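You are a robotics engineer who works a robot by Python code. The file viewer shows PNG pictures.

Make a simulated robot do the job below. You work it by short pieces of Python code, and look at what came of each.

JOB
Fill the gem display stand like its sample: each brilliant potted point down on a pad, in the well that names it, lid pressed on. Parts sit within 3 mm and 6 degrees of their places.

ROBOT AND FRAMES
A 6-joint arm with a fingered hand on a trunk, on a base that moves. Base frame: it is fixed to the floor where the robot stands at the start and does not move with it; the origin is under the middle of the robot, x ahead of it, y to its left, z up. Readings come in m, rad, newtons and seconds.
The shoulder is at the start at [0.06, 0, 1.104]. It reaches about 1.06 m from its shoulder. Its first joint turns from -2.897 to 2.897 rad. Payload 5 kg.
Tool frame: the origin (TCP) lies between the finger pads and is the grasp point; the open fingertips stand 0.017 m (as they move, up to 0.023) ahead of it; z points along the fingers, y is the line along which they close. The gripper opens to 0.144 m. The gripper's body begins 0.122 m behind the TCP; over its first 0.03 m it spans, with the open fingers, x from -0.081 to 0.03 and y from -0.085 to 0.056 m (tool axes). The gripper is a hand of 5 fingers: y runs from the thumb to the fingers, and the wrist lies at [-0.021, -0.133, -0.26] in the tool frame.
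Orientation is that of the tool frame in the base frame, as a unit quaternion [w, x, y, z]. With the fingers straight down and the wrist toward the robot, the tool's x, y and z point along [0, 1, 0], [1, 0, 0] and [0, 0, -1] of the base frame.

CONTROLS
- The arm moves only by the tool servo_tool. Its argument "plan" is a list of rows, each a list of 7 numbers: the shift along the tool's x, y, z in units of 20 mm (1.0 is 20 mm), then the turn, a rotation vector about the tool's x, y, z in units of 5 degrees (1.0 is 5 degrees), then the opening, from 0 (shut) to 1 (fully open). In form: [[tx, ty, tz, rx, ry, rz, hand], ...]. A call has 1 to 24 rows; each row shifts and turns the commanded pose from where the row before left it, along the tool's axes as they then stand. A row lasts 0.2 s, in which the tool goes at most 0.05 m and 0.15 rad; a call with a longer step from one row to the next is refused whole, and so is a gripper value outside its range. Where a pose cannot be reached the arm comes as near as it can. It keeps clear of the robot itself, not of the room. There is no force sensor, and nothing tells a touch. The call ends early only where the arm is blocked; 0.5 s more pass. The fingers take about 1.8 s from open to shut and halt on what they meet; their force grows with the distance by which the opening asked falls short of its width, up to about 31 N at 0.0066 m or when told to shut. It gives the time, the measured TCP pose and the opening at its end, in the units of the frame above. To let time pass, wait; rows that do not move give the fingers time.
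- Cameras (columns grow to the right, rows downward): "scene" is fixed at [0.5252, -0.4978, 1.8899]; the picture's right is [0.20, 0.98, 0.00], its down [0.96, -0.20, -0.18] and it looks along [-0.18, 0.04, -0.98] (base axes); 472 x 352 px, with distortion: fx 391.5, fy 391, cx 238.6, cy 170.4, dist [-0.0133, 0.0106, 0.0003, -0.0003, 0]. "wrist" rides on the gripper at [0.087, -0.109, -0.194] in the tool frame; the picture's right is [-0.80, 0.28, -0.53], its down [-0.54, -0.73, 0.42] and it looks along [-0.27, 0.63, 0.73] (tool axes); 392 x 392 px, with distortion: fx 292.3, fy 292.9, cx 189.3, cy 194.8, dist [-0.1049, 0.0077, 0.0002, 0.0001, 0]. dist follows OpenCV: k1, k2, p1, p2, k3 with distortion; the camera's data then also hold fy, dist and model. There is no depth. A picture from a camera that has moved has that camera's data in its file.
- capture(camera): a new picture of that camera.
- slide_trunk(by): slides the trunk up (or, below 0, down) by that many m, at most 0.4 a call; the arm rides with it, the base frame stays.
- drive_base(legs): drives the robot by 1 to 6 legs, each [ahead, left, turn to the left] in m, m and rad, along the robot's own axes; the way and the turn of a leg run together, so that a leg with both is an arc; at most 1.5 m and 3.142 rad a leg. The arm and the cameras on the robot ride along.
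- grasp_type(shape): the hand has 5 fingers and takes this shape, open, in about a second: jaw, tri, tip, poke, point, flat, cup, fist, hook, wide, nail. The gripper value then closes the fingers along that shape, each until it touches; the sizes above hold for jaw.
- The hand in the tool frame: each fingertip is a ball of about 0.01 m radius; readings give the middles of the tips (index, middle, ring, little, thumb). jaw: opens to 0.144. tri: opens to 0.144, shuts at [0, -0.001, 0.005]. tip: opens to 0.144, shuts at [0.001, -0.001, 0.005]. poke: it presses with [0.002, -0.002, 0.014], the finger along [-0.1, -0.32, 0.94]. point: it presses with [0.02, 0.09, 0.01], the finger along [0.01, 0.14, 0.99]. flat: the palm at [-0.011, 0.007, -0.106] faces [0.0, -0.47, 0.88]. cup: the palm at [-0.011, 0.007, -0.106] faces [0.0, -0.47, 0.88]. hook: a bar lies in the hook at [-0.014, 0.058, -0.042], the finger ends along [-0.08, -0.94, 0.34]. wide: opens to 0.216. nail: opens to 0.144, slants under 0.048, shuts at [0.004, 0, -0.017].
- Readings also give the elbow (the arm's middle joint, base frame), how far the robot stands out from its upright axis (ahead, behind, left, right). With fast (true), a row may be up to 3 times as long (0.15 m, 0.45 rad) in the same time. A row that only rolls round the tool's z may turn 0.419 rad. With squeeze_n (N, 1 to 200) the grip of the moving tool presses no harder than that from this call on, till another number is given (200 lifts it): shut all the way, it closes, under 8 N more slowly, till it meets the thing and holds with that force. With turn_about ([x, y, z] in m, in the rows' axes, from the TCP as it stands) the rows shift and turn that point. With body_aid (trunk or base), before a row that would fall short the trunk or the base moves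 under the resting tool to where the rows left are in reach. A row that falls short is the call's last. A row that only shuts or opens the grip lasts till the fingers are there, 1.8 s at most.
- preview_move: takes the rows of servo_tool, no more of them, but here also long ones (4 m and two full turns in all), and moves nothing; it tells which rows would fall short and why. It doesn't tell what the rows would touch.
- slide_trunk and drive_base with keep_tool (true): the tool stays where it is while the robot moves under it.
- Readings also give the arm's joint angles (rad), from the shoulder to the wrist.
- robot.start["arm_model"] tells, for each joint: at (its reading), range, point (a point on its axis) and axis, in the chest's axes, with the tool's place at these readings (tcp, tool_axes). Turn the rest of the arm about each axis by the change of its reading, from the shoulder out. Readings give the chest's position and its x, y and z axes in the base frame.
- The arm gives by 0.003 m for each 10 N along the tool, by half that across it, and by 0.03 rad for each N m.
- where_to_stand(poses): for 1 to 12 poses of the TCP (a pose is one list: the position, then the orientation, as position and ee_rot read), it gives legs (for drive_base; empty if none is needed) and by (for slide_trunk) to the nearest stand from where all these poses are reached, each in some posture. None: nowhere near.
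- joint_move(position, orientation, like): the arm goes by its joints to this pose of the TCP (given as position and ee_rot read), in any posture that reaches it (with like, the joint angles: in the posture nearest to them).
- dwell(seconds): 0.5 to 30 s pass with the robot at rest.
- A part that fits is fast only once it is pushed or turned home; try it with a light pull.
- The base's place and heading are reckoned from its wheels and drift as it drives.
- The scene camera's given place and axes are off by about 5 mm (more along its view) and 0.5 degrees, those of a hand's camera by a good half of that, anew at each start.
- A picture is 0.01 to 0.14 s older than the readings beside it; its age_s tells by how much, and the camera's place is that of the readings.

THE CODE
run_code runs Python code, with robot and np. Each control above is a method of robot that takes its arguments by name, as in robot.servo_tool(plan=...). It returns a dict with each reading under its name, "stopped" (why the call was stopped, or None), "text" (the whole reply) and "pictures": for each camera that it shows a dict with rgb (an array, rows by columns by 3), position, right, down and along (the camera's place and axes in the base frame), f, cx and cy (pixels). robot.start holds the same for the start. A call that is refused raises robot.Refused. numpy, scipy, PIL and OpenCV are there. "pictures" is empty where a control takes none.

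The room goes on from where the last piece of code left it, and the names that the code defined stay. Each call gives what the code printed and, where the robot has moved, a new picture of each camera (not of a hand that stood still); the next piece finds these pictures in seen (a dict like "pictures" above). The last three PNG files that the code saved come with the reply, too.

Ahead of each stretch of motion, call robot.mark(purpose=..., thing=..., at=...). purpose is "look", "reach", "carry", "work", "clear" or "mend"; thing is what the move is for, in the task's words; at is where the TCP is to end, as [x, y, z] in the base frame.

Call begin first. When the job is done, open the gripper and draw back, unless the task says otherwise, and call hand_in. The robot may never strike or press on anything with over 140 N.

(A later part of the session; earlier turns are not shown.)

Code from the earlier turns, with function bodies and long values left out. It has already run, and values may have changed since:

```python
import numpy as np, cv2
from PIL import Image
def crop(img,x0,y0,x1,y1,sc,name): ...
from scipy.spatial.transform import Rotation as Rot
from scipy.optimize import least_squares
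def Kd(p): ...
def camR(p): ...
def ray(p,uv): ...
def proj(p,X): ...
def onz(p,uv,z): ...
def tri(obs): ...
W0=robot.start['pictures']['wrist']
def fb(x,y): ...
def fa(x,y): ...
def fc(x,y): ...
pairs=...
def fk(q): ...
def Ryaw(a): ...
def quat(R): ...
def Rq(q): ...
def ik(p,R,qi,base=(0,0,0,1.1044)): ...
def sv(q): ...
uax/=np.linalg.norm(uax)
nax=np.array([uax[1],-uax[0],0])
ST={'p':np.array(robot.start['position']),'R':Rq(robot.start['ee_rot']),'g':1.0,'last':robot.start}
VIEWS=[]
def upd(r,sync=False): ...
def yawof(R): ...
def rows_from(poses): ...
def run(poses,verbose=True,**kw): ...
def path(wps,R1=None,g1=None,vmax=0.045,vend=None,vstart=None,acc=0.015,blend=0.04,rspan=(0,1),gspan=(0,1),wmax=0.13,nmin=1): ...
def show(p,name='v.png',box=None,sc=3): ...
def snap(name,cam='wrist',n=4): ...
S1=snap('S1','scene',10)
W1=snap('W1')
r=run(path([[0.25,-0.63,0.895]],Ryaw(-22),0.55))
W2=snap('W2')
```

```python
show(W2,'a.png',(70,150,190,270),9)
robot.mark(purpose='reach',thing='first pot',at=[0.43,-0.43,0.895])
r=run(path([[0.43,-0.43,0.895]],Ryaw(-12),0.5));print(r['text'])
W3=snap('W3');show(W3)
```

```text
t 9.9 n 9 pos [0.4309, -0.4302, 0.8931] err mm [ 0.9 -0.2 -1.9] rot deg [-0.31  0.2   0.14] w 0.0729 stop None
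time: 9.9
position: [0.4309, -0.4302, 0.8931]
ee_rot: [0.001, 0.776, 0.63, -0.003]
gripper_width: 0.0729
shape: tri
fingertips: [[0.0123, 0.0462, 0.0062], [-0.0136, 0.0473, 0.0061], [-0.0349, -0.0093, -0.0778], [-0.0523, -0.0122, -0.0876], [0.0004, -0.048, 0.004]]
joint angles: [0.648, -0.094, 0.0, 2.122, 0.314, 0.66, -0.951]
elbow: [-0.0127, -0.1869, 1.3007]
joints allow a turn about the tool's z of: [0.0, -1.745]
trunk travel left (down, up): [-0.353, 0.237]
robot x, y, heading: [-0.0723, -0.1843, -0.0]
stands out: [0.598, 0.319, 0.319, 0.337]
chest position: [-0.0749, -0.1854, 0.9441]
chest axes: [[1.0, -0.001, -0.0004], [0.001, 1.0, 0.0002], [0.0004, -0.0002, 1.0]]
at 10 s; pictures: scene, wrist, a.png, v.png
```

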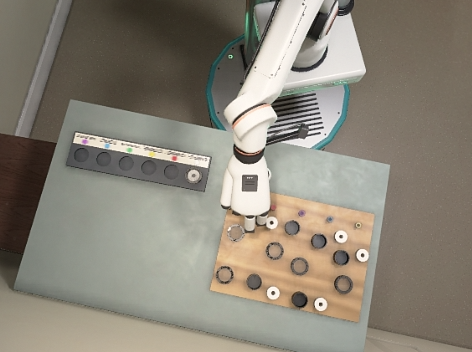

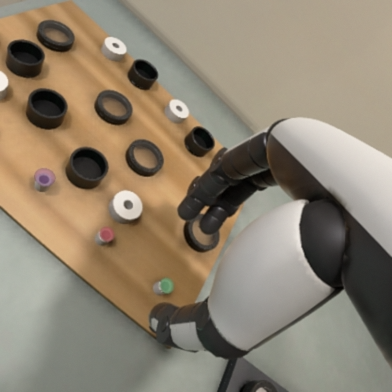

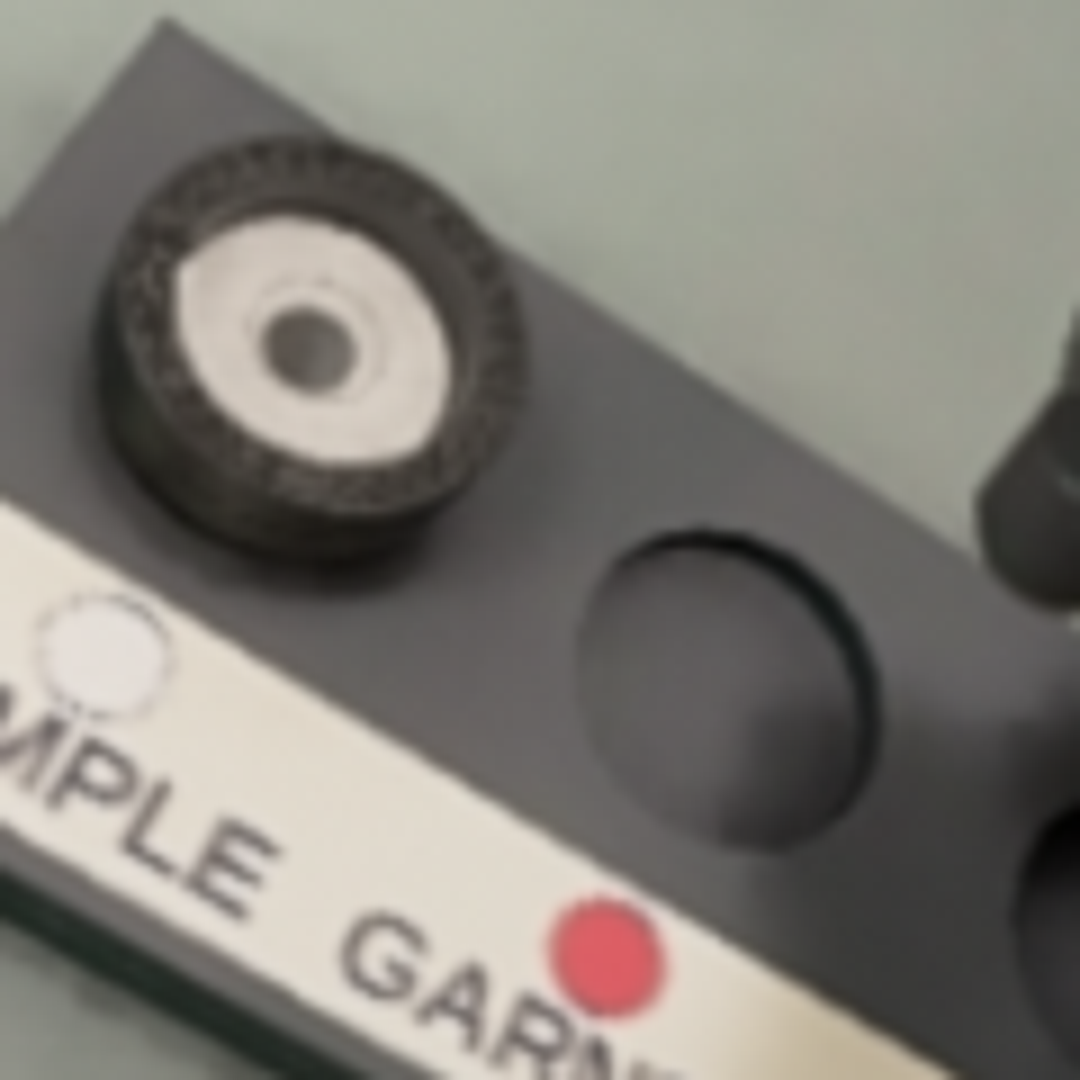

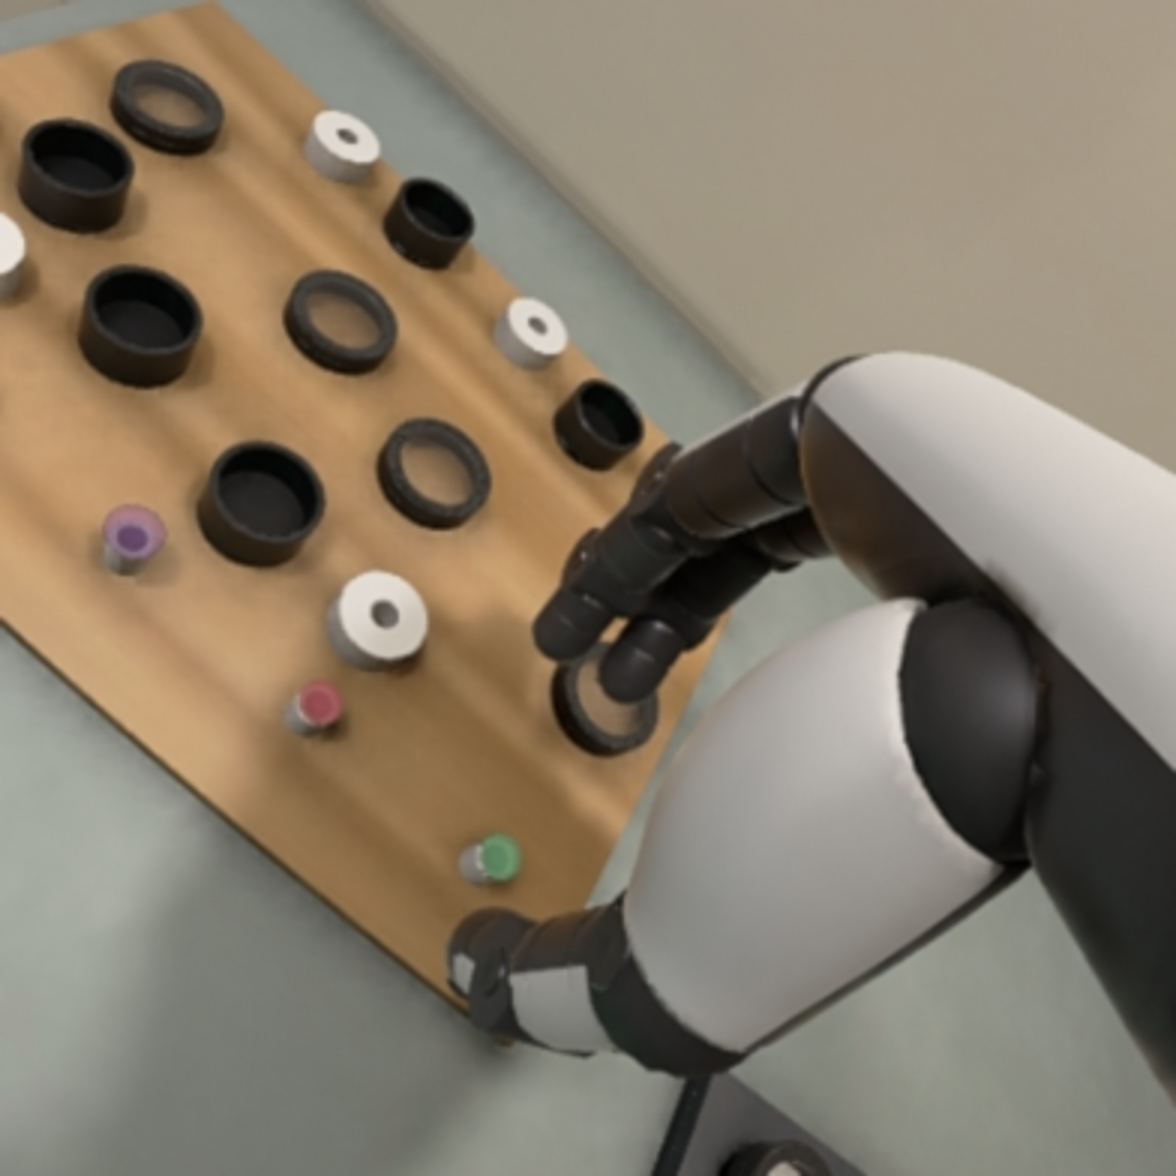

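```python
from scipy.ndimage import map_coordinates, gaussian_filter
W0=dict(W0);W0.update(name='W0',cam='wrist',rgbf=W0['rgb'].astype(np.float32))
# coarse bundle adjustment from hand-picked points
sc_pts={k:v[0] for k,v in pairs.items()}
OBS=[('S1',k,v[0]) for k,v in pairs.items()]+[('W0',k,v[1]) for k,v in pairs.items()]
OBS+=[('S1','yeldot',fa(679,240)),('S1','well4',fa(655,333))]
for k,uv in {'sample':(312,566),'reddot':(412,768),'yeldot':(563,857),'purpdot':(916,1053),'well5':(452,680),'well4':(591,766),'sc2':(266,456),'bc0':(20,415),'bc2':(396,102),'lid1':(164,160),'lid2':(312,77)}.items(): OBS.append(('W2',k,fc(*uv)))
for k,uv in {'pad1':(385,613),'pad4':(537,325),'pad5':(347,136),'purple':(134,531),'red':(320,703),'green':(499,857),'bc3':(213,2)}.items(): OBS.append(('W3',k,fc(*uv)))
VD={'S1':S1,'W0':W0,'W1':W1,'W2':W2,'W3':W3}
def corr(p,d,e=None):
    q=dict(p);R=camR(p);pos=p['position']+R@d[:3];R=R@Rot.from_rotvec(d[3:6]).as_matrix()
    if e is not None: pos=pos+e[:3];R=Rot.from_rotvec(e[3:6]).as_matrix()@R
    q.update(position=pos,right=R[:,0],down=R[:,1],along=R[:,2]);return q
names=sorted({o[1] for o in OBS})
X0=np.array([onz(S1,[o[2] for o in OBS if o[0]=='S1' and o[1]==k][0],0.82) for k in names])
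def res(x):
    ds,dw,e0=x[:6],x[6:12],x[12:18];X=x[18:].reshape(-1,3)
    C={'S1':corr(S1,ds),'W0':corr(W0,dw,e0),'W2':corr(W2,dw),'W3':corr(W3,dw)}
    out=[(proj(C[v],X[names.index(k)])-uv)/0.4 for v,k,uv in OBS]
    return np.r_[np.ravel(out),ds/[.008,.008,.01,.009,.009,.009],dw/[.003,.003,.003,.005,.005,.005],e0/[.004,.004,.001,.002,.002,.005]]
sol=least_squares(res,np.r_[np.zeros(18),X0.ravel()],loss='soft_l1')
x=sol.x;print(x[:6].round(4),x[6:12].round(4),x[12:18].round(4))
XC=dict(zip(names,x[18:].reshape(-1,3)))
for k in names: print(k,XC[k].round(4))
rr=res(x)[:2*len(OBS)].reshape(-1,2)*0.4;print(rr.std(),[(o[0],o[1],r_.round(1)) for o,r_ in zip(OBS,rr) if np.abs(r_).max()>0.8])
show(S1,'a.png',(55,120,225,205),7);show(S1,'b.png',(200,175,385,330),6);show(W3,'c.png',(20,130,190,310),6)
```

```text
[ 0.0009 -0.0001  0.0103 -0.0018  0.0075 -0.0072] [ 0.0012 -0.0009  0.0004 -0.001   0.0015 -0.0005] [ 0.0011  0.0019 -0.0003  0.0002 -0.     -0.0026]
bc0 [ 0.3715 -0.4745  0.809 ]
bc1 [ 0.5276 -0.1106  0.8111]
bc2 [ 0.6345 -0.588   0.8112]
bc3 [ 0.7914 -0.2231  0.8116]
blue [ 0.516  -0.2378  0.8299]
green [ 0.4248 -0.451   0.829 ]
lid1 [ 0.502  -0.4919  0.8227]
lid2 [ 0.603  -0.5409  0.8226]
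pad1 [ 0.4947 -0.3929  0.8282]
pad2 [ 0.5664 -0.219   0.8271]
pad3 [ 0.6253 -0.1753  0.828 ]
pad4 [ 0.6726 -0.4265  0.8274]
pad5 [ 0.7238 -0.3121  0.8281]
purpdot [ 0.1742 -0.8551  0.8211]
purple [ 0.4858 -0.3087  0.8308]
red [ 0.4554 -0.3802  0.828 ]
reddot [ 0.2699 -0.6188  0.8214]
sample [ 0.3291 -0.5742  0.8334]
sc1 [ 0.2831 -0.5169  0.8147]
sc2 [ 0.3761 -0.5554  0.8199]
well1 [ 0.2103 -0.8695  0.8196]
well4 [ 0.2815 -0.6923  0.8199]
well5 [ 0.3051 -0.6329  0.8206]
yeldot [ 0.2459 -0.6778  0.8211]
yellow [ 0.5464 -0.1655  0.8263]
0.15536191739909183 []
at 10 s; pictures: a.png, b.png, c.png
```

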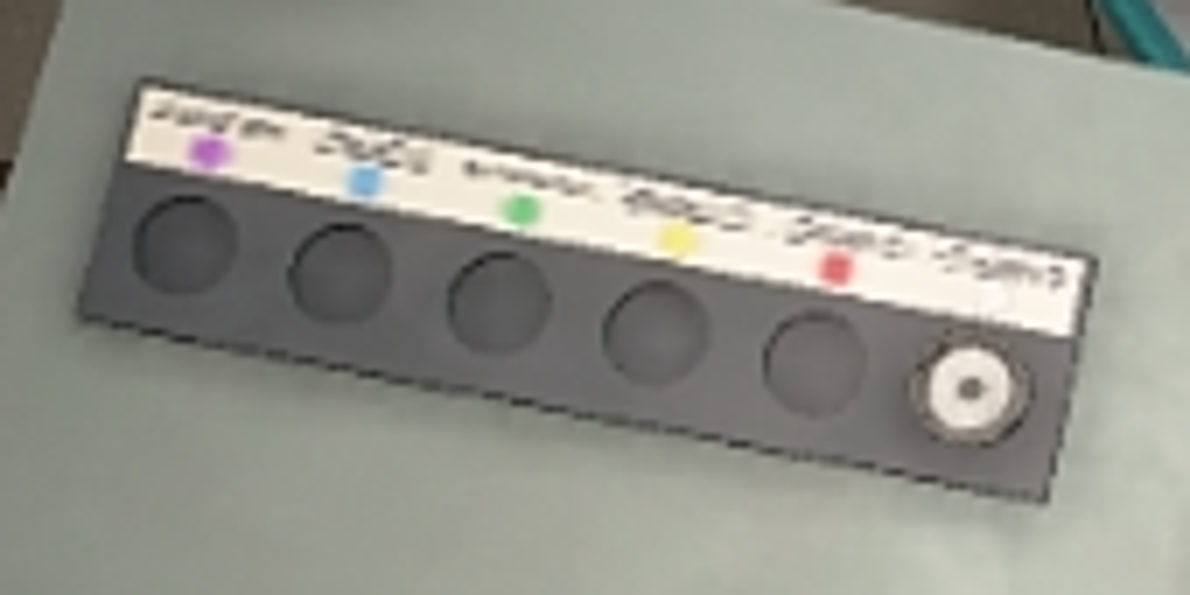

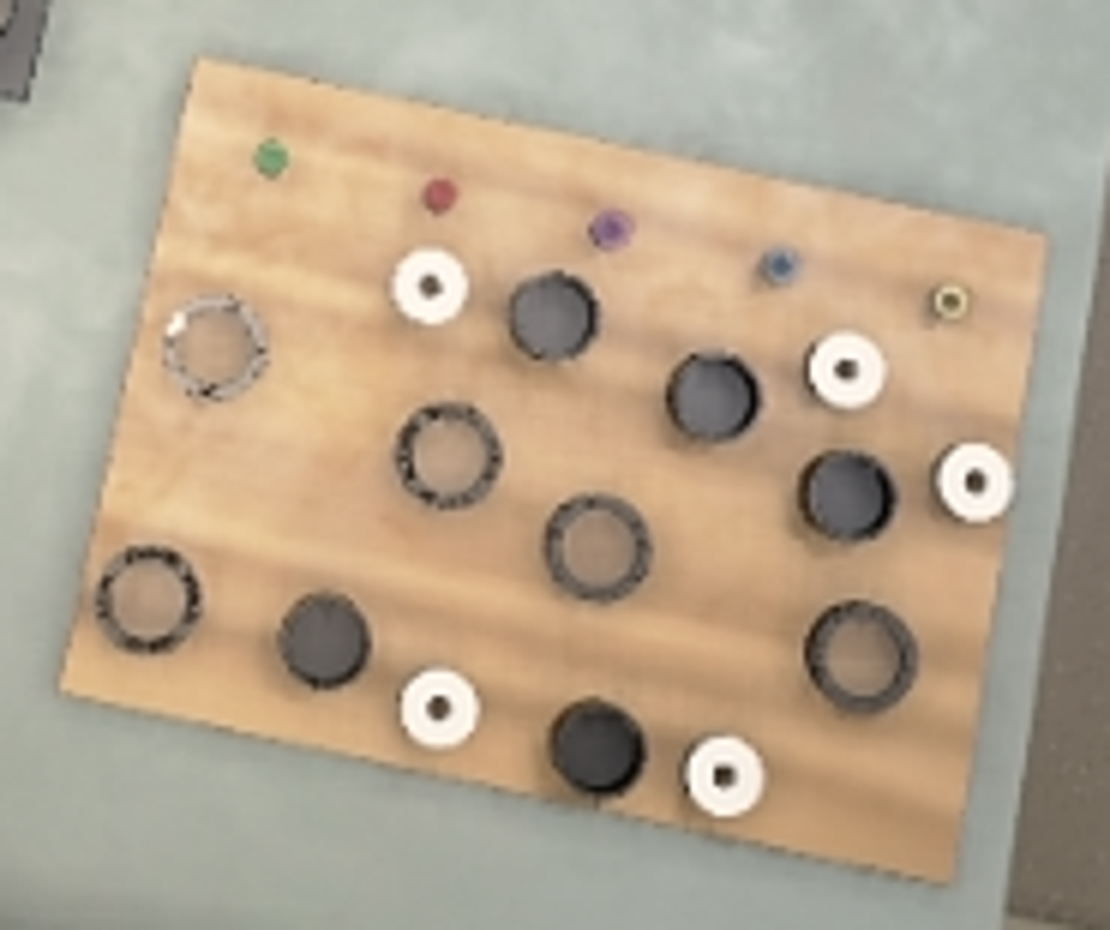

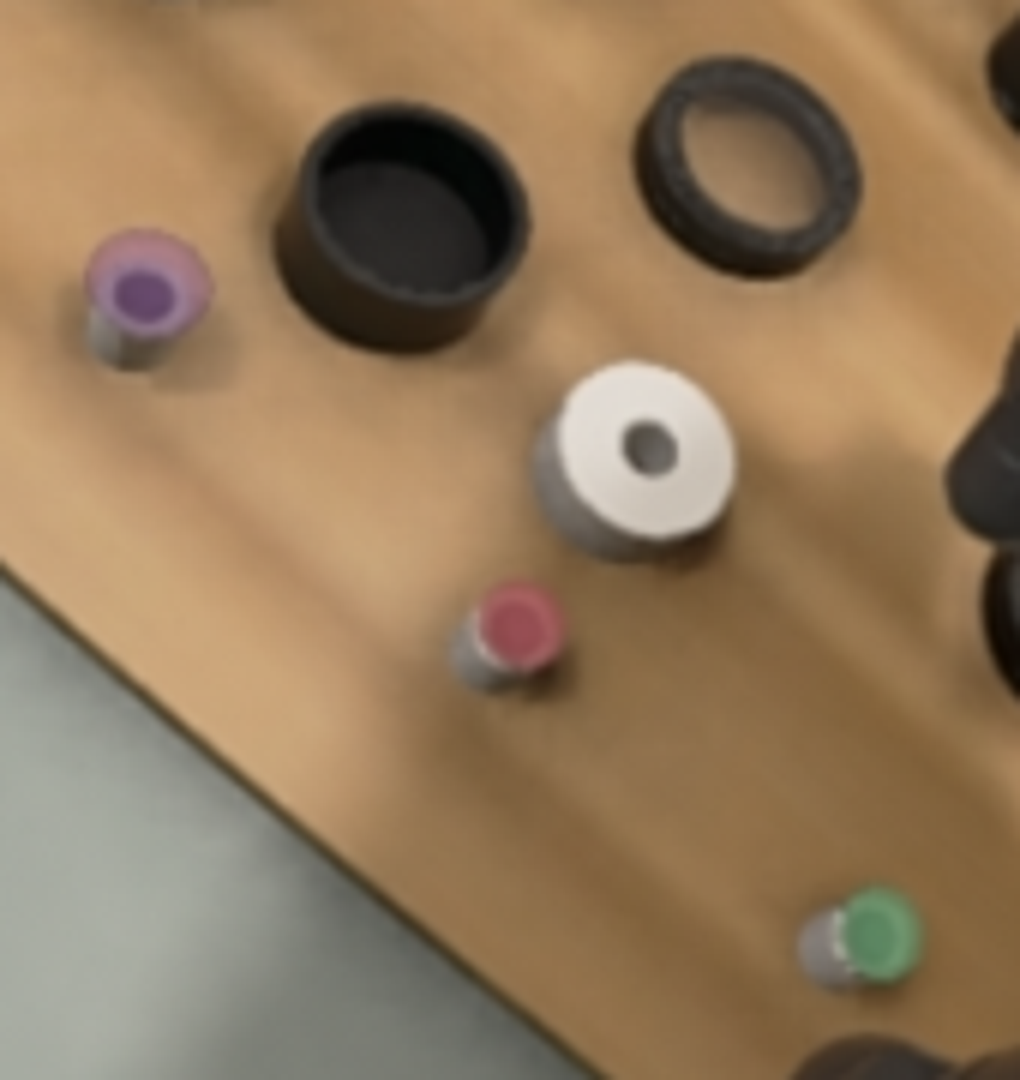

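```python
P={'zb':0.811,'zs':0.8205,'potR':0.020,'potH':0.020,'padR':0.017,'padH':0.0165,'holeR':0.0045,'lidR':0.024,'lidH':0.011,'wellR':0.0215,'dotR':0.0075}
PRI={}
for i in range(6):
    P[f'ds{i}']=x[i];PRI[f'ds{i}']=(0,[.008,.008,.01,.009,.009,.009][i])
    P[f'dw{i}']=x[6+i];PRI[f'dw{i}']=(0,[.003,.003,.003,.005,.005,.005][i])
def addview(p,e=None,sig=[.0004,.0004,.0004,.0012,.0012,.0012]):
    VD[p['name']]=p
    if p['cam']=='wrist':
        for i in range(6): P[f"e{p['name']}_{i}"]=0. if e is None else e[i];PRI[f"e{p['name']}_{i}"]=(0,sig[i])
addview(W0,x[12:18],[.004,.004,.001,.002,.002,.005])
for v in (W1,W2,W3): addview(v)
def cam(v,P_=None):
    P_=P_ or P;p=VD[v] if isinstance(v,str) else v
    if p['cam']=='scene': return corr(p,np.array([P_[f'ds{i}'] for i in range(6)]))
    return corr(p,np.array([P_[f'dw{i}'] for i in range(6)]),np.array([P_.get(f"e{p['name']}_{i}",0.) for i in range(6)]))
def setxy(k,X): P[k+'_x'],P[k+'_y']=float(X[0]),float(X[1])
def xy(k,P_=None): P_=P_ or P;return np.array([P_[k+'_x'],P_[k+'_y']])
CS=cam('S1')
for k,uv in {'pot1':(553,317),'pot2':(713,397),'pot3':(846,496),'pot4':(324,640),'pot5':(597,747)}.items(): setxy(k,onz(CS,fb(*uv),0.821))
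for k,uv in {'lid1':(215,347),'lid2':(149,598),'lid3':(448,455),'lid4':(598,548),'lid5':(860,657)}.items(): setxy(k,onz(CS,fb(*uv),0.817))
for i in range(1,6): setxy(f'pad{i}',XC[f'pad{i}'])
for i,uv in enumerate([(184,245),(340,273),(499,303),(655,333),(814,363)]): setxy(f'well{i+1}',onz(CS,fa(*uv),0.8205))
for i,uv in enumerate([(209,151),(365,182),(521,211),(679,240),(836,269)]): setxy(f'dot{i+1}',onz(CS,fa(*uv),0.8205))
def lum(p,ch='y'):
    key='L'+ch
    if key not in p:
        a=p['rgbf'];p[key]=(a@np.array([.3,.59,.11]) if ch=='y' else a.max(2)-a.min(2)).astype(np.float32)
    return p[key]
# a circle: (object, radius key, z keys, part, polarity(+1: brighter outside), channel, min gradient)
def circles(k):
    t=k.rstrip('0123456789')
    if t=='pot': return [(k,'potR',('zb','potH'),'far',1,'y',12),(k,'potR',('zb',),'near',1,'y',12)]
    if t=='lid': return [(k,'lidR',('zb','lidH'),'far',1,'y',12),(k,'lidR',('zb',),'near',1,'y',12)]
    if t=='pad': return [(k,'padR',('zb','padH'),'all',-1,'y',12),(k,'holeR',('zb','padH'),'all',1,'y',12)]
    if t=='well': return [(k,'wellR',('zs',),'far',1,'y',4)]
    if t=='dot': return [(k,'dotR',('zs',),'all',-1,'c',10)]
def cpts(c,ang,P_):
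    r=P_[c[1]];z=sum(P_[q] for q in c[2]);o=xy(c[0],P_)
    return np.c_[o[0]+r*np.cos(ang),o[1]+r*np.sin(ang),np.full(len(ang),z)]
def handmask(p):
    m=np.zeros((392,392),np.uint8)
    if p['cam']=='scene': return None
    cv2.fillPoly(m,[np.array([(392,130),(290,110),(262,122),(205,145),(200,195),(245,200),(205,255),(200,295),(200,350),(240,366),(330,305),(392,392)],np.int32)],1)
    T=p.get('tips',np.array(robot.start['fingertips']));c0=dict(p);c0.update(position=np.array([0.087,-0.109,-0.194]),right=np.array([-0.7967,0.2833,-0.5339]),down=np.array([-0.542,-0.7259,0.4235]),along=np.array([-0.2676,0.6267,0.7319]))
    uv=proj(c0,T)
    for j,an,th in [(0,(235,170),44),(1,(250,190),44),(2,(270,200),36),(4,(215,325),58)]:
        if j in(1,2) and T[j][2]<-0.03: continue
        cv2.line(m,tuple(int(a) for a in uv[j]),an,1,th)
    return m
def measure(v,c,rng=2.5,step=1.5,mask=True):
    p=VD[v];C=cam(v);L=lum(p,c[5]);H,W=L.shape
    ang=np.linspace(0,2*np.pi,60,endpoint=False);X=cpts(c,ang,P)
    if ((X-C['position'])@C['along']).min()<0.05: return None
    d=(X.mean(0)-C['position']);
    if d@C['along']/np.linalg.norm(d)<0.68: return None
    uv=proj(C,X);n=max(8,int(np.linalg.norm(np.diff(uv,axis=0),axis=1).sum()/step))
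    ang=np.linspace(0,2*np.pi,n,endpoint=False);X=cpts(c,ang,P);uv=proj(C,X)
    tg=proj(C,cpts(c,ang+1e-3,P))-uv;nr=np.c_[tg[:,1],-tg[:,0]];nr/=np.linalg.norm(nr,axis=1)[:,None]
    nr*=np.sign(((uv-uv.mean(0))*nr).sum(1))[:,None]
    vd=X-C['position'];vd[:,2]=0;vd/=np.linalg.norm(vd,axis=1)[:,None]
    fac=np.cos(ang)*vd[:,0]+np.sin(ang)*vd[:,1]
    ok={'far':fac>0.1,'near':fac<-0.1,'all':fac>-2}[c[3]]
    ok&=(uv[:,0]>4)&(uv[:,0]<W-5)&(uv[:,1]>4)&(uv[:,1]<H-5)
    if 'mask' not in p: p['mask']=handmask(p)
    if mask and p['mask'] is not None: ok&=p['mask'][np.clip(uv[:,1].astype(int),0,H-1),np.clip(uv[:,0].astype(int),0,W-1)]==0
    if ok.sum()<3: return None
    ang,uv,nr=ang[ok],uv[ok],nr[ok]
    ts=np.arange(-rng-.5,rng+.51,0.1);sp=uv[:,None,:]+ts[None,:,None]*nr[:,None,:]
    I=map_coordinates(L,[sp[...,1],sp[...,0]],order=3,mode='nearest');G=(I[:,10:]-I[:,:-10])*c[4];tm=ts[5:-5]
    j=G.argmax(1);g=G.max(1);ok=(j>0)&(j<len(tm)-1)&(g>c[6])
    if ok.sum()<3: return None
    return (v,c,ang[ok],(uv+tm[j][:,None]*nr)[ok],nr[ok])
def resid(ms,P_):
    C={};out=[]
    for v,c,ang,uv,nr in ms:
        if v not in C: C[v]=cam(v,P_)
        b=P_.get('bias'+VD[v]['cam'],0.)*c[4]*(c[5]=='y')
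        out.append(((proj(C[v],cpts(c,ang,P_))-uv)*nr).sum(1)+b)
    return out
def solve(ms,keys,sig=0.5):
    keys=list(keys);pk=[k for k in keys if k in PRI]
    def f(x):
        Q=dict(P);Q.update(zip(keys,x))
        return np.r_[np.concatenate(resid(ms,Q))/sig,[(Q[k]-PRI[k][0])/PRI[k][1] for k in pk]]
    x=np.array([P[k] for k in keys]);n=sum(len(m[2]) for m in ms)
    from scipy.sparse import lil_matrix
    Sp=lil_matrix((n+len(pk),len(keys)),dtype=int);i=0
    for v,c,ang,_,_ in ms:
        dep=[c[0]+'_x',c[0]+'_y',c[1],*c[2],'bias'+VD[v]['cam']]+[('ds' if VD[v]['cam']=='scene' else 'dw')+str(j) for j in range(6)]+[f'e{v}_{j}' for j in range(6)]
        for k in dep:
            if k in keys: Sp[i:i+len(ang),keys.index(k)]=1
        i+=len(ang)
    for j,k in enumerate(pk): Sp[n+j,keys.index(k)]=1
    from scipy.optimize._numdiff import approx_derivative,group_columns
    Sp=Sp.tocsr();gr=group_columns(Sp)
    for it in range(5):
        r_=f(x);J=approx_derivative(f,x,method='2-point',abs_step=1e-6,f0=r_,sparsity=(Sp,gr)).toarray()
        w=np.ones(len(r_));w[:n]=1/(1+(r_[:n]*sig/0.4)**2)
        A=J.T@(J*w[:,None])+np.eye(len(keys))*(1/0.05**2);x=x-np.linalg.solve(A,J.T@(w*r_))
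    P.update(zip(keys,map(float,x)));r_=f(x)[:n]*sig
    return np.median(np.abs(r_))*1.48,dict(zip(keys,np.sqrt(np.diag(np.linalg.inv(A)))))
def overlay(v,cs,name,box=None,sc=3,ms=None):
    p=VD[v];im=p['rgb'];box=box or (0,0,im.shape[1],im.shape[0]);x0,y0,x1,y1=box
    I=np.array(Image.fromarray(im[y0:y1,x0:x1]).resize((int((x1-x0)*sc),int((y1-y0)*sc)),Image.BICUBIC));C=cam(v)
    T=lambda uv:np.round(((uv-[x0,y0]+.5)*sc-.5)).astype(int)
    for c in cs:
        X=cpts(c,np.linspace(0,2*np.pi,48,endpoint=False),P)
        if ((X-C['position'])@C['along']).min()<0.05: continue
        for a in T(proj(C,X)): cv2.circle(I,(int(a[0]),int(a[1])),1,(0,255,255),-1)
    for m in ms or []:
        if m[0]==v:
            for a in T(m[3]): cv2.circle(I,(int(a[0]),int(a[1])),1,(255,0,0),-1)
    Image.fromarray(I).save(name)
ALL=[f'{t}{i}' for t in('pot','pad','lid','well','dot') for i in range(1,6)]
USE={v:list(ALL) for v in ('S1','W0','W1','W2','W3')}
for k in ('biasscene','biaswrist'): P[k]=0.;PRI[k]=(0,0.2)
def bundle(rngs=(2.5,2,1.5)):
    for rng in rngs:
        ms=[m for v,ks in USE.items() for k in ks for c in circles(k) for m in [measure(v,c,rng)] if m]
        keys=set()
        for v,c,*_ in ms:
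            keys|={c[0]+'_x',c[0]+'_y',c[1],*c[2],'bias'+VD[v]['cam']}|{('ds' if VD[v]['cam']=='scene' else 'dw')+str(j) for j in range(6)}|{f'e{v}_{j}' for j in range(6) if VD[v]['cam']=='wrist'}
        e,sd=solve(ms,sorted(keys))
    return ms,e,sd
import time;t0=time.time()
ms,e,sd=bundle((3,2.5,2,1.5));print(e,time.time()-t0)
def report(sd):
    print({k:(round(P[k]*1e3,2),round(sd[k]*1e3,2)) for k in sd if '_' not in k})
report(sd)
for k in ALL: print(k,xy(k).round(4),end='; ')
overlay('W3',[c for k in ALL for c in circles(k)],'a.png',(0,0,240,240),5,ms)
overlay('W2',[c for k in ALL for c in circles(k)],'b.png',(0,0,392,392),3,ms)
```

```text
0.1524400276021816 14.533297777175903
{'biasscene': (-116.95, np.float64(27.7)), 'biaswrist': (-280.93, np.float64(31.18)), 'dotR': (6.05, np.float64(0.08)), 'ds0': (2.2, np.float64(3.54)), 'ds1': (1.42, np.float64(5.05)), 'ds2': (8.06, np.float64(3.31)), 'ds3': (-1.23, np.float64(4.71)), 'ds4': (6.7, np.float64(2.97)), 'ds5': (-7.31, np.float64(2.02)), 'dw0': (0.63, np.float64(2.25)), 'dw1': (-1.8, np.float64(2.12)), 'dw2': (0.43, np.float64(2.45)), 'dw3': (-2.55, np.float64(1.53)), 'dw4': (2.1, np.float64(1.36)), 'dw5': (-0.83, np.float64(1.59)), 'holeR': (5.36, np.float64(0.11)), 'lidH': (11.22, np.float64(0.22)), 'lidR': (23.31, np.float64(0.1)), 'padH': (14.22, np.float64(0.22)), 'padR': (15.98, np.float64(0.08)), 'potH': (19.99, np.float64(0.24)), 'potR': (19.79, np.float64(0.09)), 'wellR': (21.03, np.float64(0.16)), 'zb': (812.14, np.float64(2.97)), 'zs': (820.3, np.float64(2.94))}
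pot1 [ 0.5196 -0.3409]; pot2 [ 0.5681 -0.2785]; pot3 [ 0.6216 -0.2303]; pot4 [ 0.6372 -0.4691]; pot5 [ 0.7043 -0.3625]; pad1 [ 0.4956 -0.3924]; pad2 [ 0.5681 -0.2182]; pad3 [ 0.6268 -0.1739]; pad4 [ 0.6741 -0.4266]; pad5 [ 0.7261 -0.3115]; lid1 [ 0.5032 -0.492 ]; lid2 [ 0.6053 -0.542 ]; lid3 [ 0.57   -0.3993]; lid4 [ 0.622  -0.3431]; lid5 [ 0.6903 -0.2398]; well1 [ 0.2107 -0.8704]; well2 [ 0.2343 -0.8111]; well3 [ 0.2579 -0.7518]; well4 [ 0.2817 -0.6926]; well5 [ 0.3057 -0.6332]; dot1 [ 0.1753 -0.855 ]; dot2 [ 0.1988 -0.7965]; dot3 [ 0.222  -0.7392]; dot4 [ 0.2463 -0.6784]; dot5 [ 0.2704 -0.619 ];
at 10 s; pictures: a.png, b.png
```

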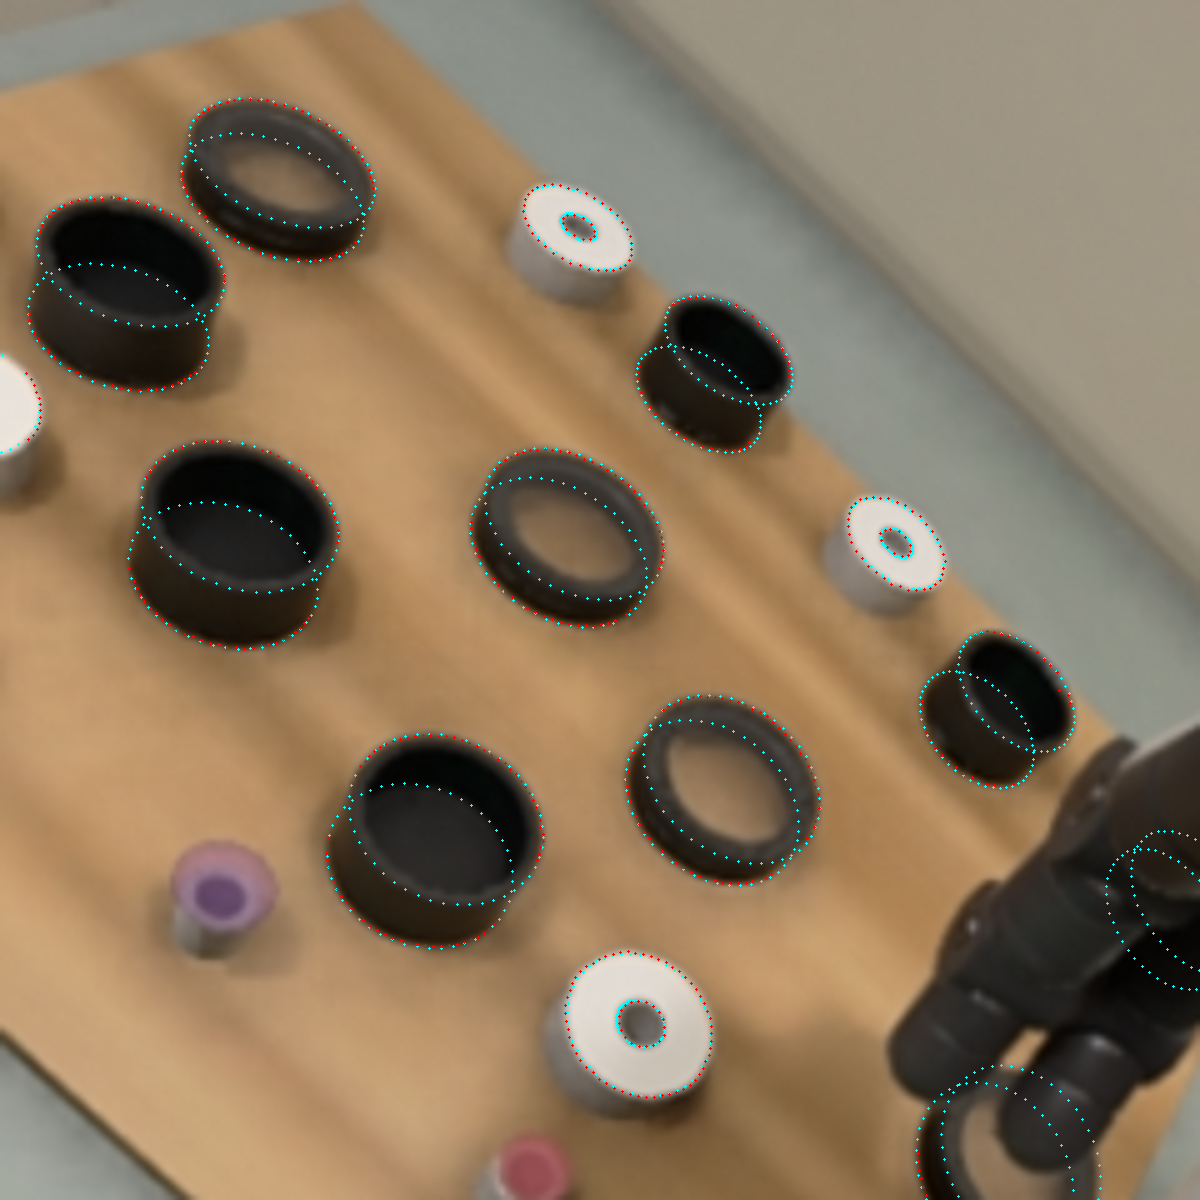

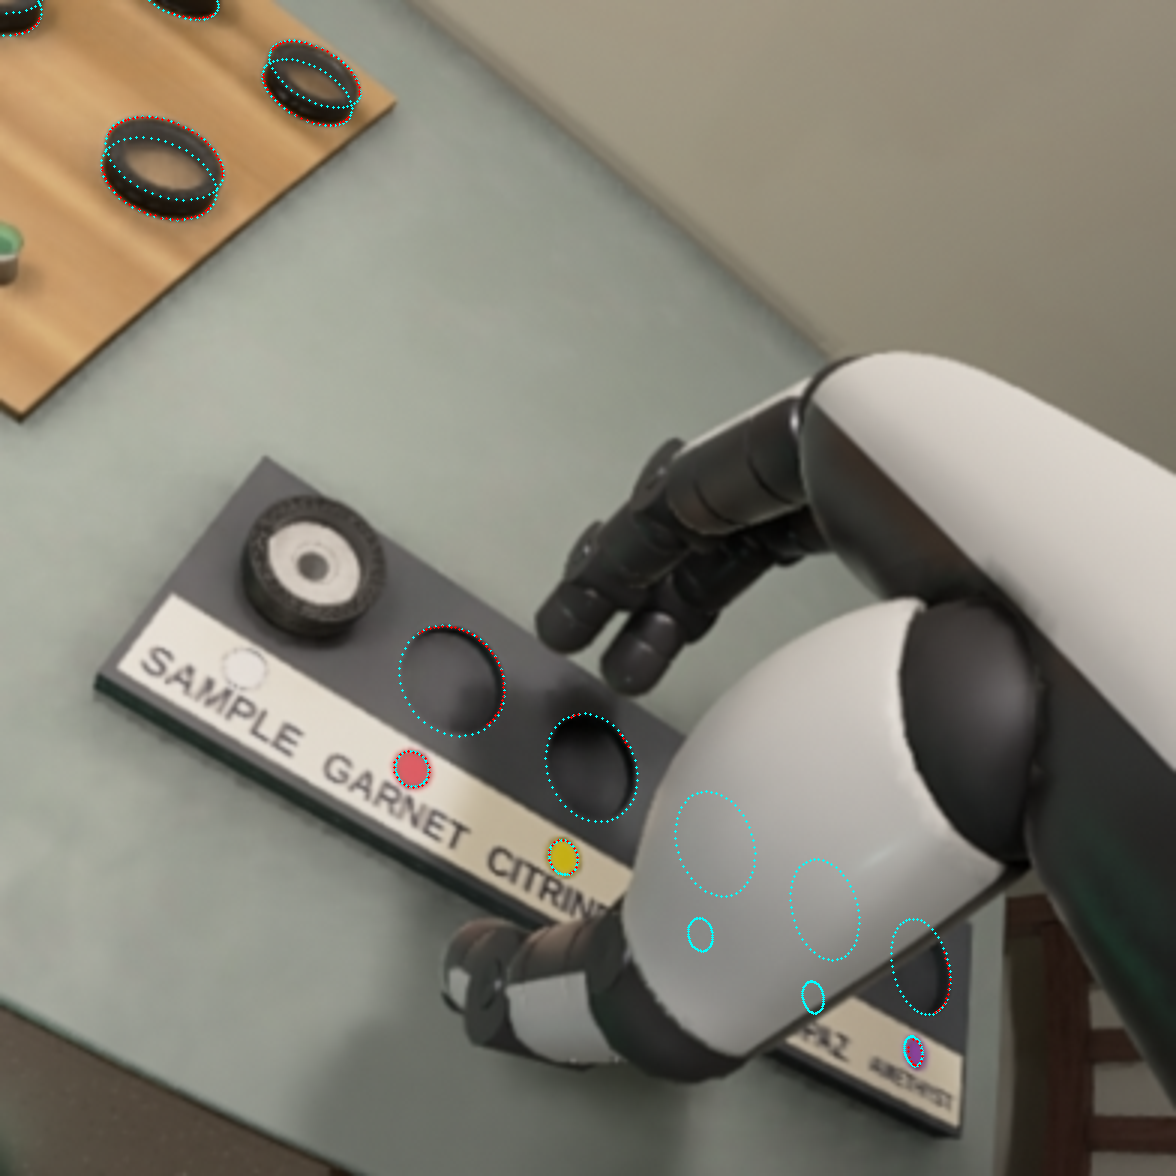

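```python
def toolcam(p):
    R=p['tR'];return R.T@(p['position']-p['tp']),R.T@camR(p)
tc=[toolcam(p) for p in (W1,W2,W3)]
for a,b in tc: print(a.round(4),b.T.round(4).tolist())
def ballpts(C,X,r=0.01,n=40):
    d=X-C['position'];D=np.linalg.norm(d);d/=D;a=np.cross(d,[0.1,0.2,1]);a/=np.linalg.norm(a);b=np.cross(d,a)
    t=np.linspace(0,2*np.pi,n,endpoint=False);return X-d*r*r/D+r*np.sqrt(1-r*r/D/D)*(np.outer(np.cos(t),a)+np.outer(np.sin(t),b))
def tipsover(v,box,sc,r=0.01):
    p=VD[v];C=corr(p,np.array([P[f'dw{i}'] for i in range(6)]));x0,y0,x1,y1=box
    I=np.array(Image.fromarray((255*(p['rgbf'][y0:y1,x0:x1]/255)**0.6).astype(np.uint8)).resize((int((x1-x0)*sc),int((y1-y0)*sc)),Image.BICUBIC))
    for T in p['tips']:
        for a in np.round((proj(C,ballpts(C,p['tp']+p['tR']@T,r))-[x0,y0]+.5)*sc-.5).astype(int): cv2.circle(I,(int(a[0]),int(a[1])),1,(0,255,255),-1)
    return I
Image.fromarray(np.hstack([tipsover(v,(130,170,250,360),5) for v in('W2','W3')])).save('a.png')
Image.fromarray(tipsover('W1',(110,140,270,392),4)).save('b.png')
GEM={k:XC[k][:2]+[0.001,0.0003] for k in('green','red','purple','blue','yellow')}
gone=set()
def clear(k,yaw,half,tipsx=(0.012,-0.0135),c=None):
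    c=xy(k) if c is None else c;R=Ryaw(yaw)[:2,:2];T=[c+R@[tipsx[0],half],c+R@[tipsx[1],half],c+R@[0,-half]]
    ob=[(xy(o),P[o[:3]+'R'],o) for o in ALL[:15] if o!=k and o not in gone]+[(g,0.009,o) for o,g in GEM.items() if o!=k and o not in gone]
    return min((np.linalg.norm(t-o)-r-0.01,n) for t in T for o,r,n in ob)
for i in range(1,6):
    print(f'pot{i}',[(y,round(clear(f'pot{i}',y,0.038)[0]*1e3)) for y in range(-100,70,10)])
```

```text
[ 0.087  -0.1088 -0.1937] [[-0.7952, 0.2862, -0.5346], [-0.544, -0.7262, 0.4204], [-0.2679, 0.6251, 0.7331]]
[ 0.0878 -0.1078 -0.1949] [[-0.7961, 0.2825, -0.5352], [-0.5421, -0.7261, 0.4231], [-0.269, 0.6269, 0.7312]]
[ 0.0871 -0.11   -0.194 ] [[-0.7946, 0.2852, -0.5359], [-0.5441, -0.7263, 0.4201], [-0.2694, 0.6254, 0.7323]]
pot1 [(-100, -9), (-90, -9), (-80, -5), (-70, 1), (-60, -5), (-50, -10), (-40, -10), (-30, -6), (-20, 1), (-10, 7), (0, 13), (10, 16), (20, 12), (30, 8), (40, 2), (50, -4), (60, -7)]
pot2 [(-100, -2), (-90, -4), (-80, -2), (-70, 2), (-60, 7), (-50, 10), (-40, 9), (-30, 10), (-20, 12), (-10, 15), (0, 10), (10, 5), (20, 3), (30, 3), (40, 5), (50, 2), (60, -3)]
pot3 [(-100, -7), (-90, -7), (-80, -4), (-70, 2), (-60, 8), (-50, 4), (-40, -1), (-30, -4), (-20, -8), (-10, -9), (0, -6), (10, -4), (20, -3), (30, 0), (40, 2), (50, -4), (60, -8)]
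pot4 [(-100, 5), (-90, 6), (-80, 8), (-70, 12), (-60, 18), (-50, 25), (-40, 26), (-30, 25), (-20, 18), (-10, 11), (0, 5), (10, -2), (20, -7), (30, -10), (40, -8), (50, -4), (60, -8)]
pot5 [(-100, -6), (-90, -1), (-80, 6), (-70, 12), (-60, 19), (-50, 25), (-40, 20), (-30, 16), (-20, 14), (-10, 13), (0, 15), (10, 9), (20, 2), (30, -4), (40, -9), (50, -10), (60, -8)]
at 10 s; pictures: a.png, b.png
```

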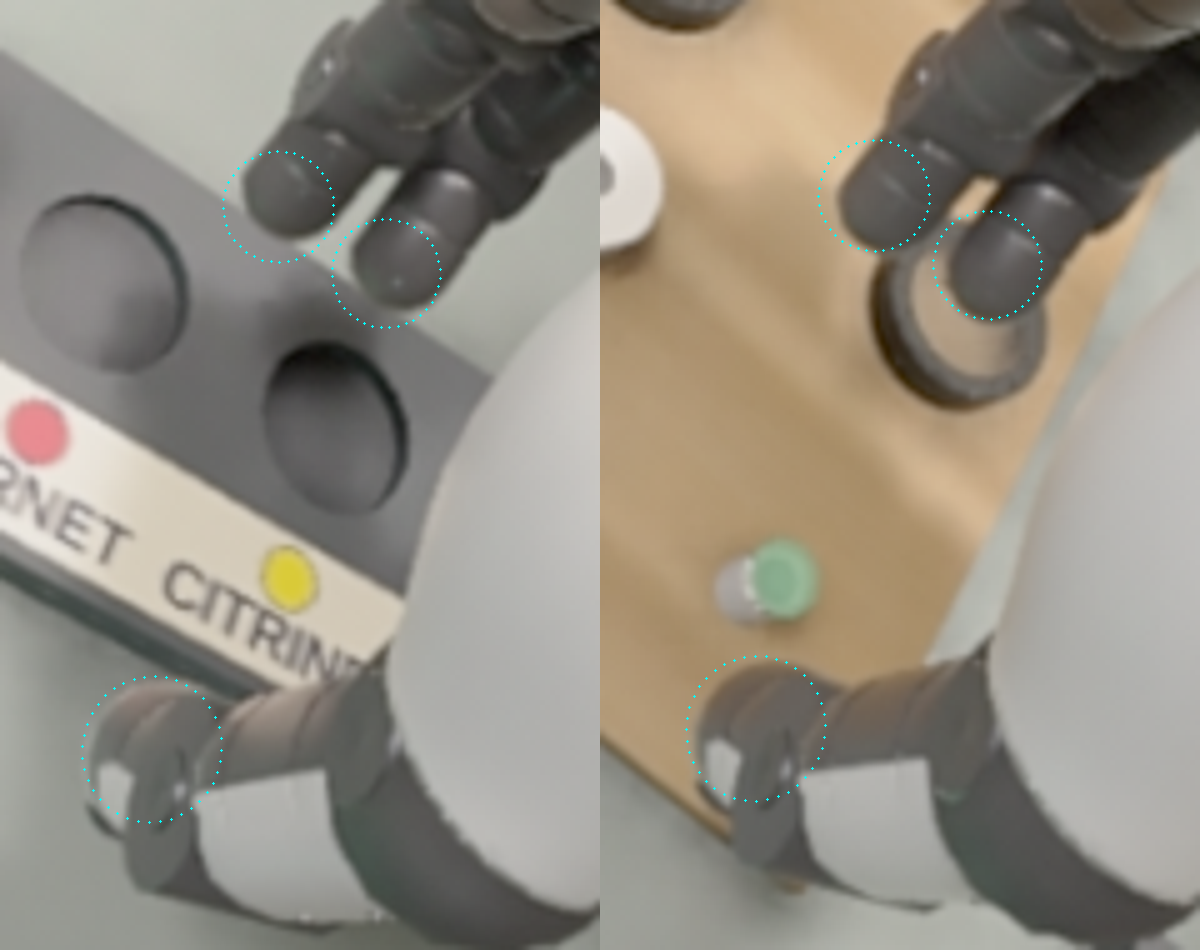

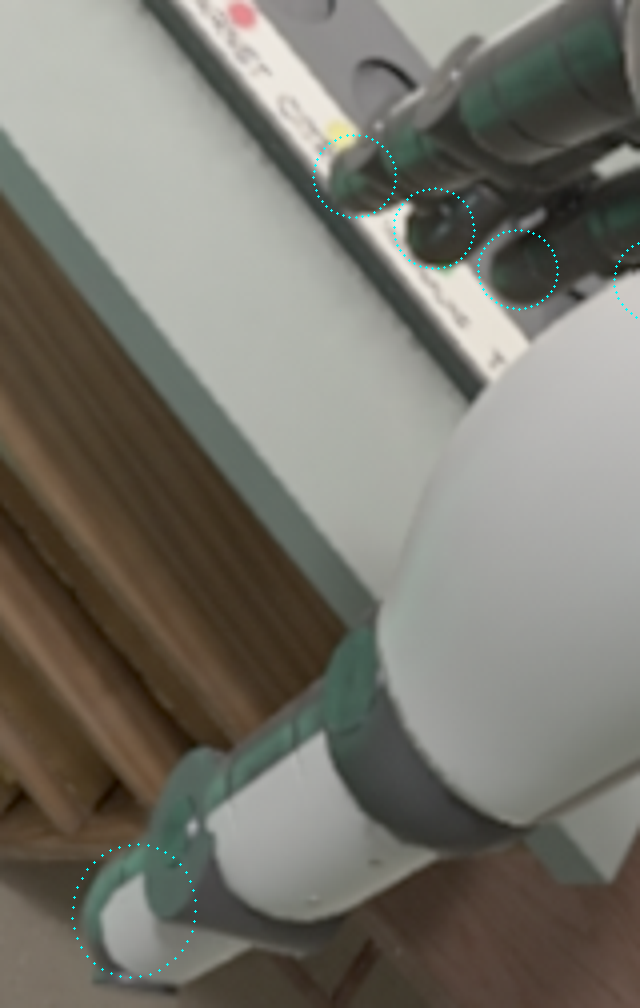

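```python
for v in('W0','W1','W2','W3'): print(v,np.round([P[f'e{v}_{i}']*1e3 for i in range(6)],2))
w1,w5=xy('well1'),xy('well5');setxy('well6',w5+(w5-w1)/4);print(xy('well6'),np.linalg.norm(w5-w1)/4,np.degrees(np.arctan2(*(w5-w1)[::-1])))
P.update(wellD=-0.004,sLidZ=0.0215,sPadZ=0.0125,potRi=0.017,potF=0.002,lidRi=0.016)
def fitc(views,cs,keys,rngs=(3,2,1.5),mask=True):
    for rng in rngs:
        ms=[m for v in views for c in cs for m in [measure(v,c,rng,mask=mask)] if m]
        e,sd=solve(ms,keys)
    print(round(e,2),{k:(round(P[k]*1e3,2),round(float(sd[k])*1e3,2)) for k in keys});return ms
m1=fitc(['W2','W1'],[('well5','wellR',('zs','wellD'),'far',-1,'y',3)],['wellD'],(2,1.5))
m2=fitc(['W2','W1','W0','S1'],[('well6','holeR',('zs','sPadZ'),'all',1,'y',8)],['sPadZ','well6_x','well6_y'])
m3=fitc(['W2','W1'],[('well6','lidR',('zs','sLidZ'),'far',1,'y',4)],['sLidZ'])
m4=fitc(['W3'],[(k,'potRi',('zb','potH'),'far',1,'y',4) for k in('pot1','pot2','pot3')],['potRi'],(1.5,1.5))
P['sLidB']=P['sLidZ']-P['lidH']
overlay('W2',[('well5','wellR',('zs','wellD')),('well5','wellR',('zs',)),('well6','holeR',('zs','sPadZ')),('well6','padR',('zs','sPadZ')),('well6','lidR',('zs','sLidZ')),('well6','lidR',('zs','sLidB')),('well6','potR',('zs',))],'a.png',(70,150,190,270),9,m1+m2+m3)
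BASE=(-0.076,-0.1859,0.001,0.945)
def qalong(poses):
    q=np.array(ST['last']['joint angles']);out=[]
    for p,R,g in poses:
        q,e=ik(p,R,q,BASE);out.append(q)
    return np.array(out)
ps=path([[*xy('pot1'),0.868]],Ryaw(8),0.40)
print(qalong(ps).round(2));print(robot.preview_move(plan=rows_from(ps))['text'])
```

```text
W0 [ 0.95  0.93 -0.19 -0.01 -0.06 -0.2 ]
W1 [-0.02  0.04 -0.    0.08 -0.42 -0.1 ]
W2 [ 0.01 -0.14  0.16 -0.76  0.88  0.35]
W3 [-0.    0.08 -0.11  0.77 -0.19 -0.33]
[ 0.32941284 -0.57396329] 0.06385931825599964 68.17432735643791
0.33 {'wellD': (-7.19, 0.2)}
0.26 {'sPadZ': (12.15, 0.59), 'well6_x': (329.81, 0.39), 'well6_y': (-574.29, 0.21)}
0.29 {'sLidZ': (20.04, 0.16)}
2.25 {'potRi': (17.14, 0.18)}
[[ 0.63 -0.08  0.    2.11  0.34  0.66 -0.97]
 [ 0.59 -0.05  0.    2.09  0.36  0.66 -1.01]
 [ 0.53  0.    0.    2.06  0.39  0.65 -1.06]
 [ 0.49  0.05  0.    2.03  0.43  0.67 -1.13]
 [ 0.46  0.08  0.    2.    0.45  0.69 -1.2 ]
 [ 0.45  0.1   0.    1.98  0.46  0.7  -1.22]]
every row is in reach
fingertips at the last pose, as now bent (base frame): [[0.562, -0.321, 0.86], [0.567, -0.346, 0.86], [0.514, -0.376, 0.944], [0.514, -0.393, 0.953], [0.471, -0.346, 0.862]]
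at 10 s; pictures: scene, wrist, a.png
```

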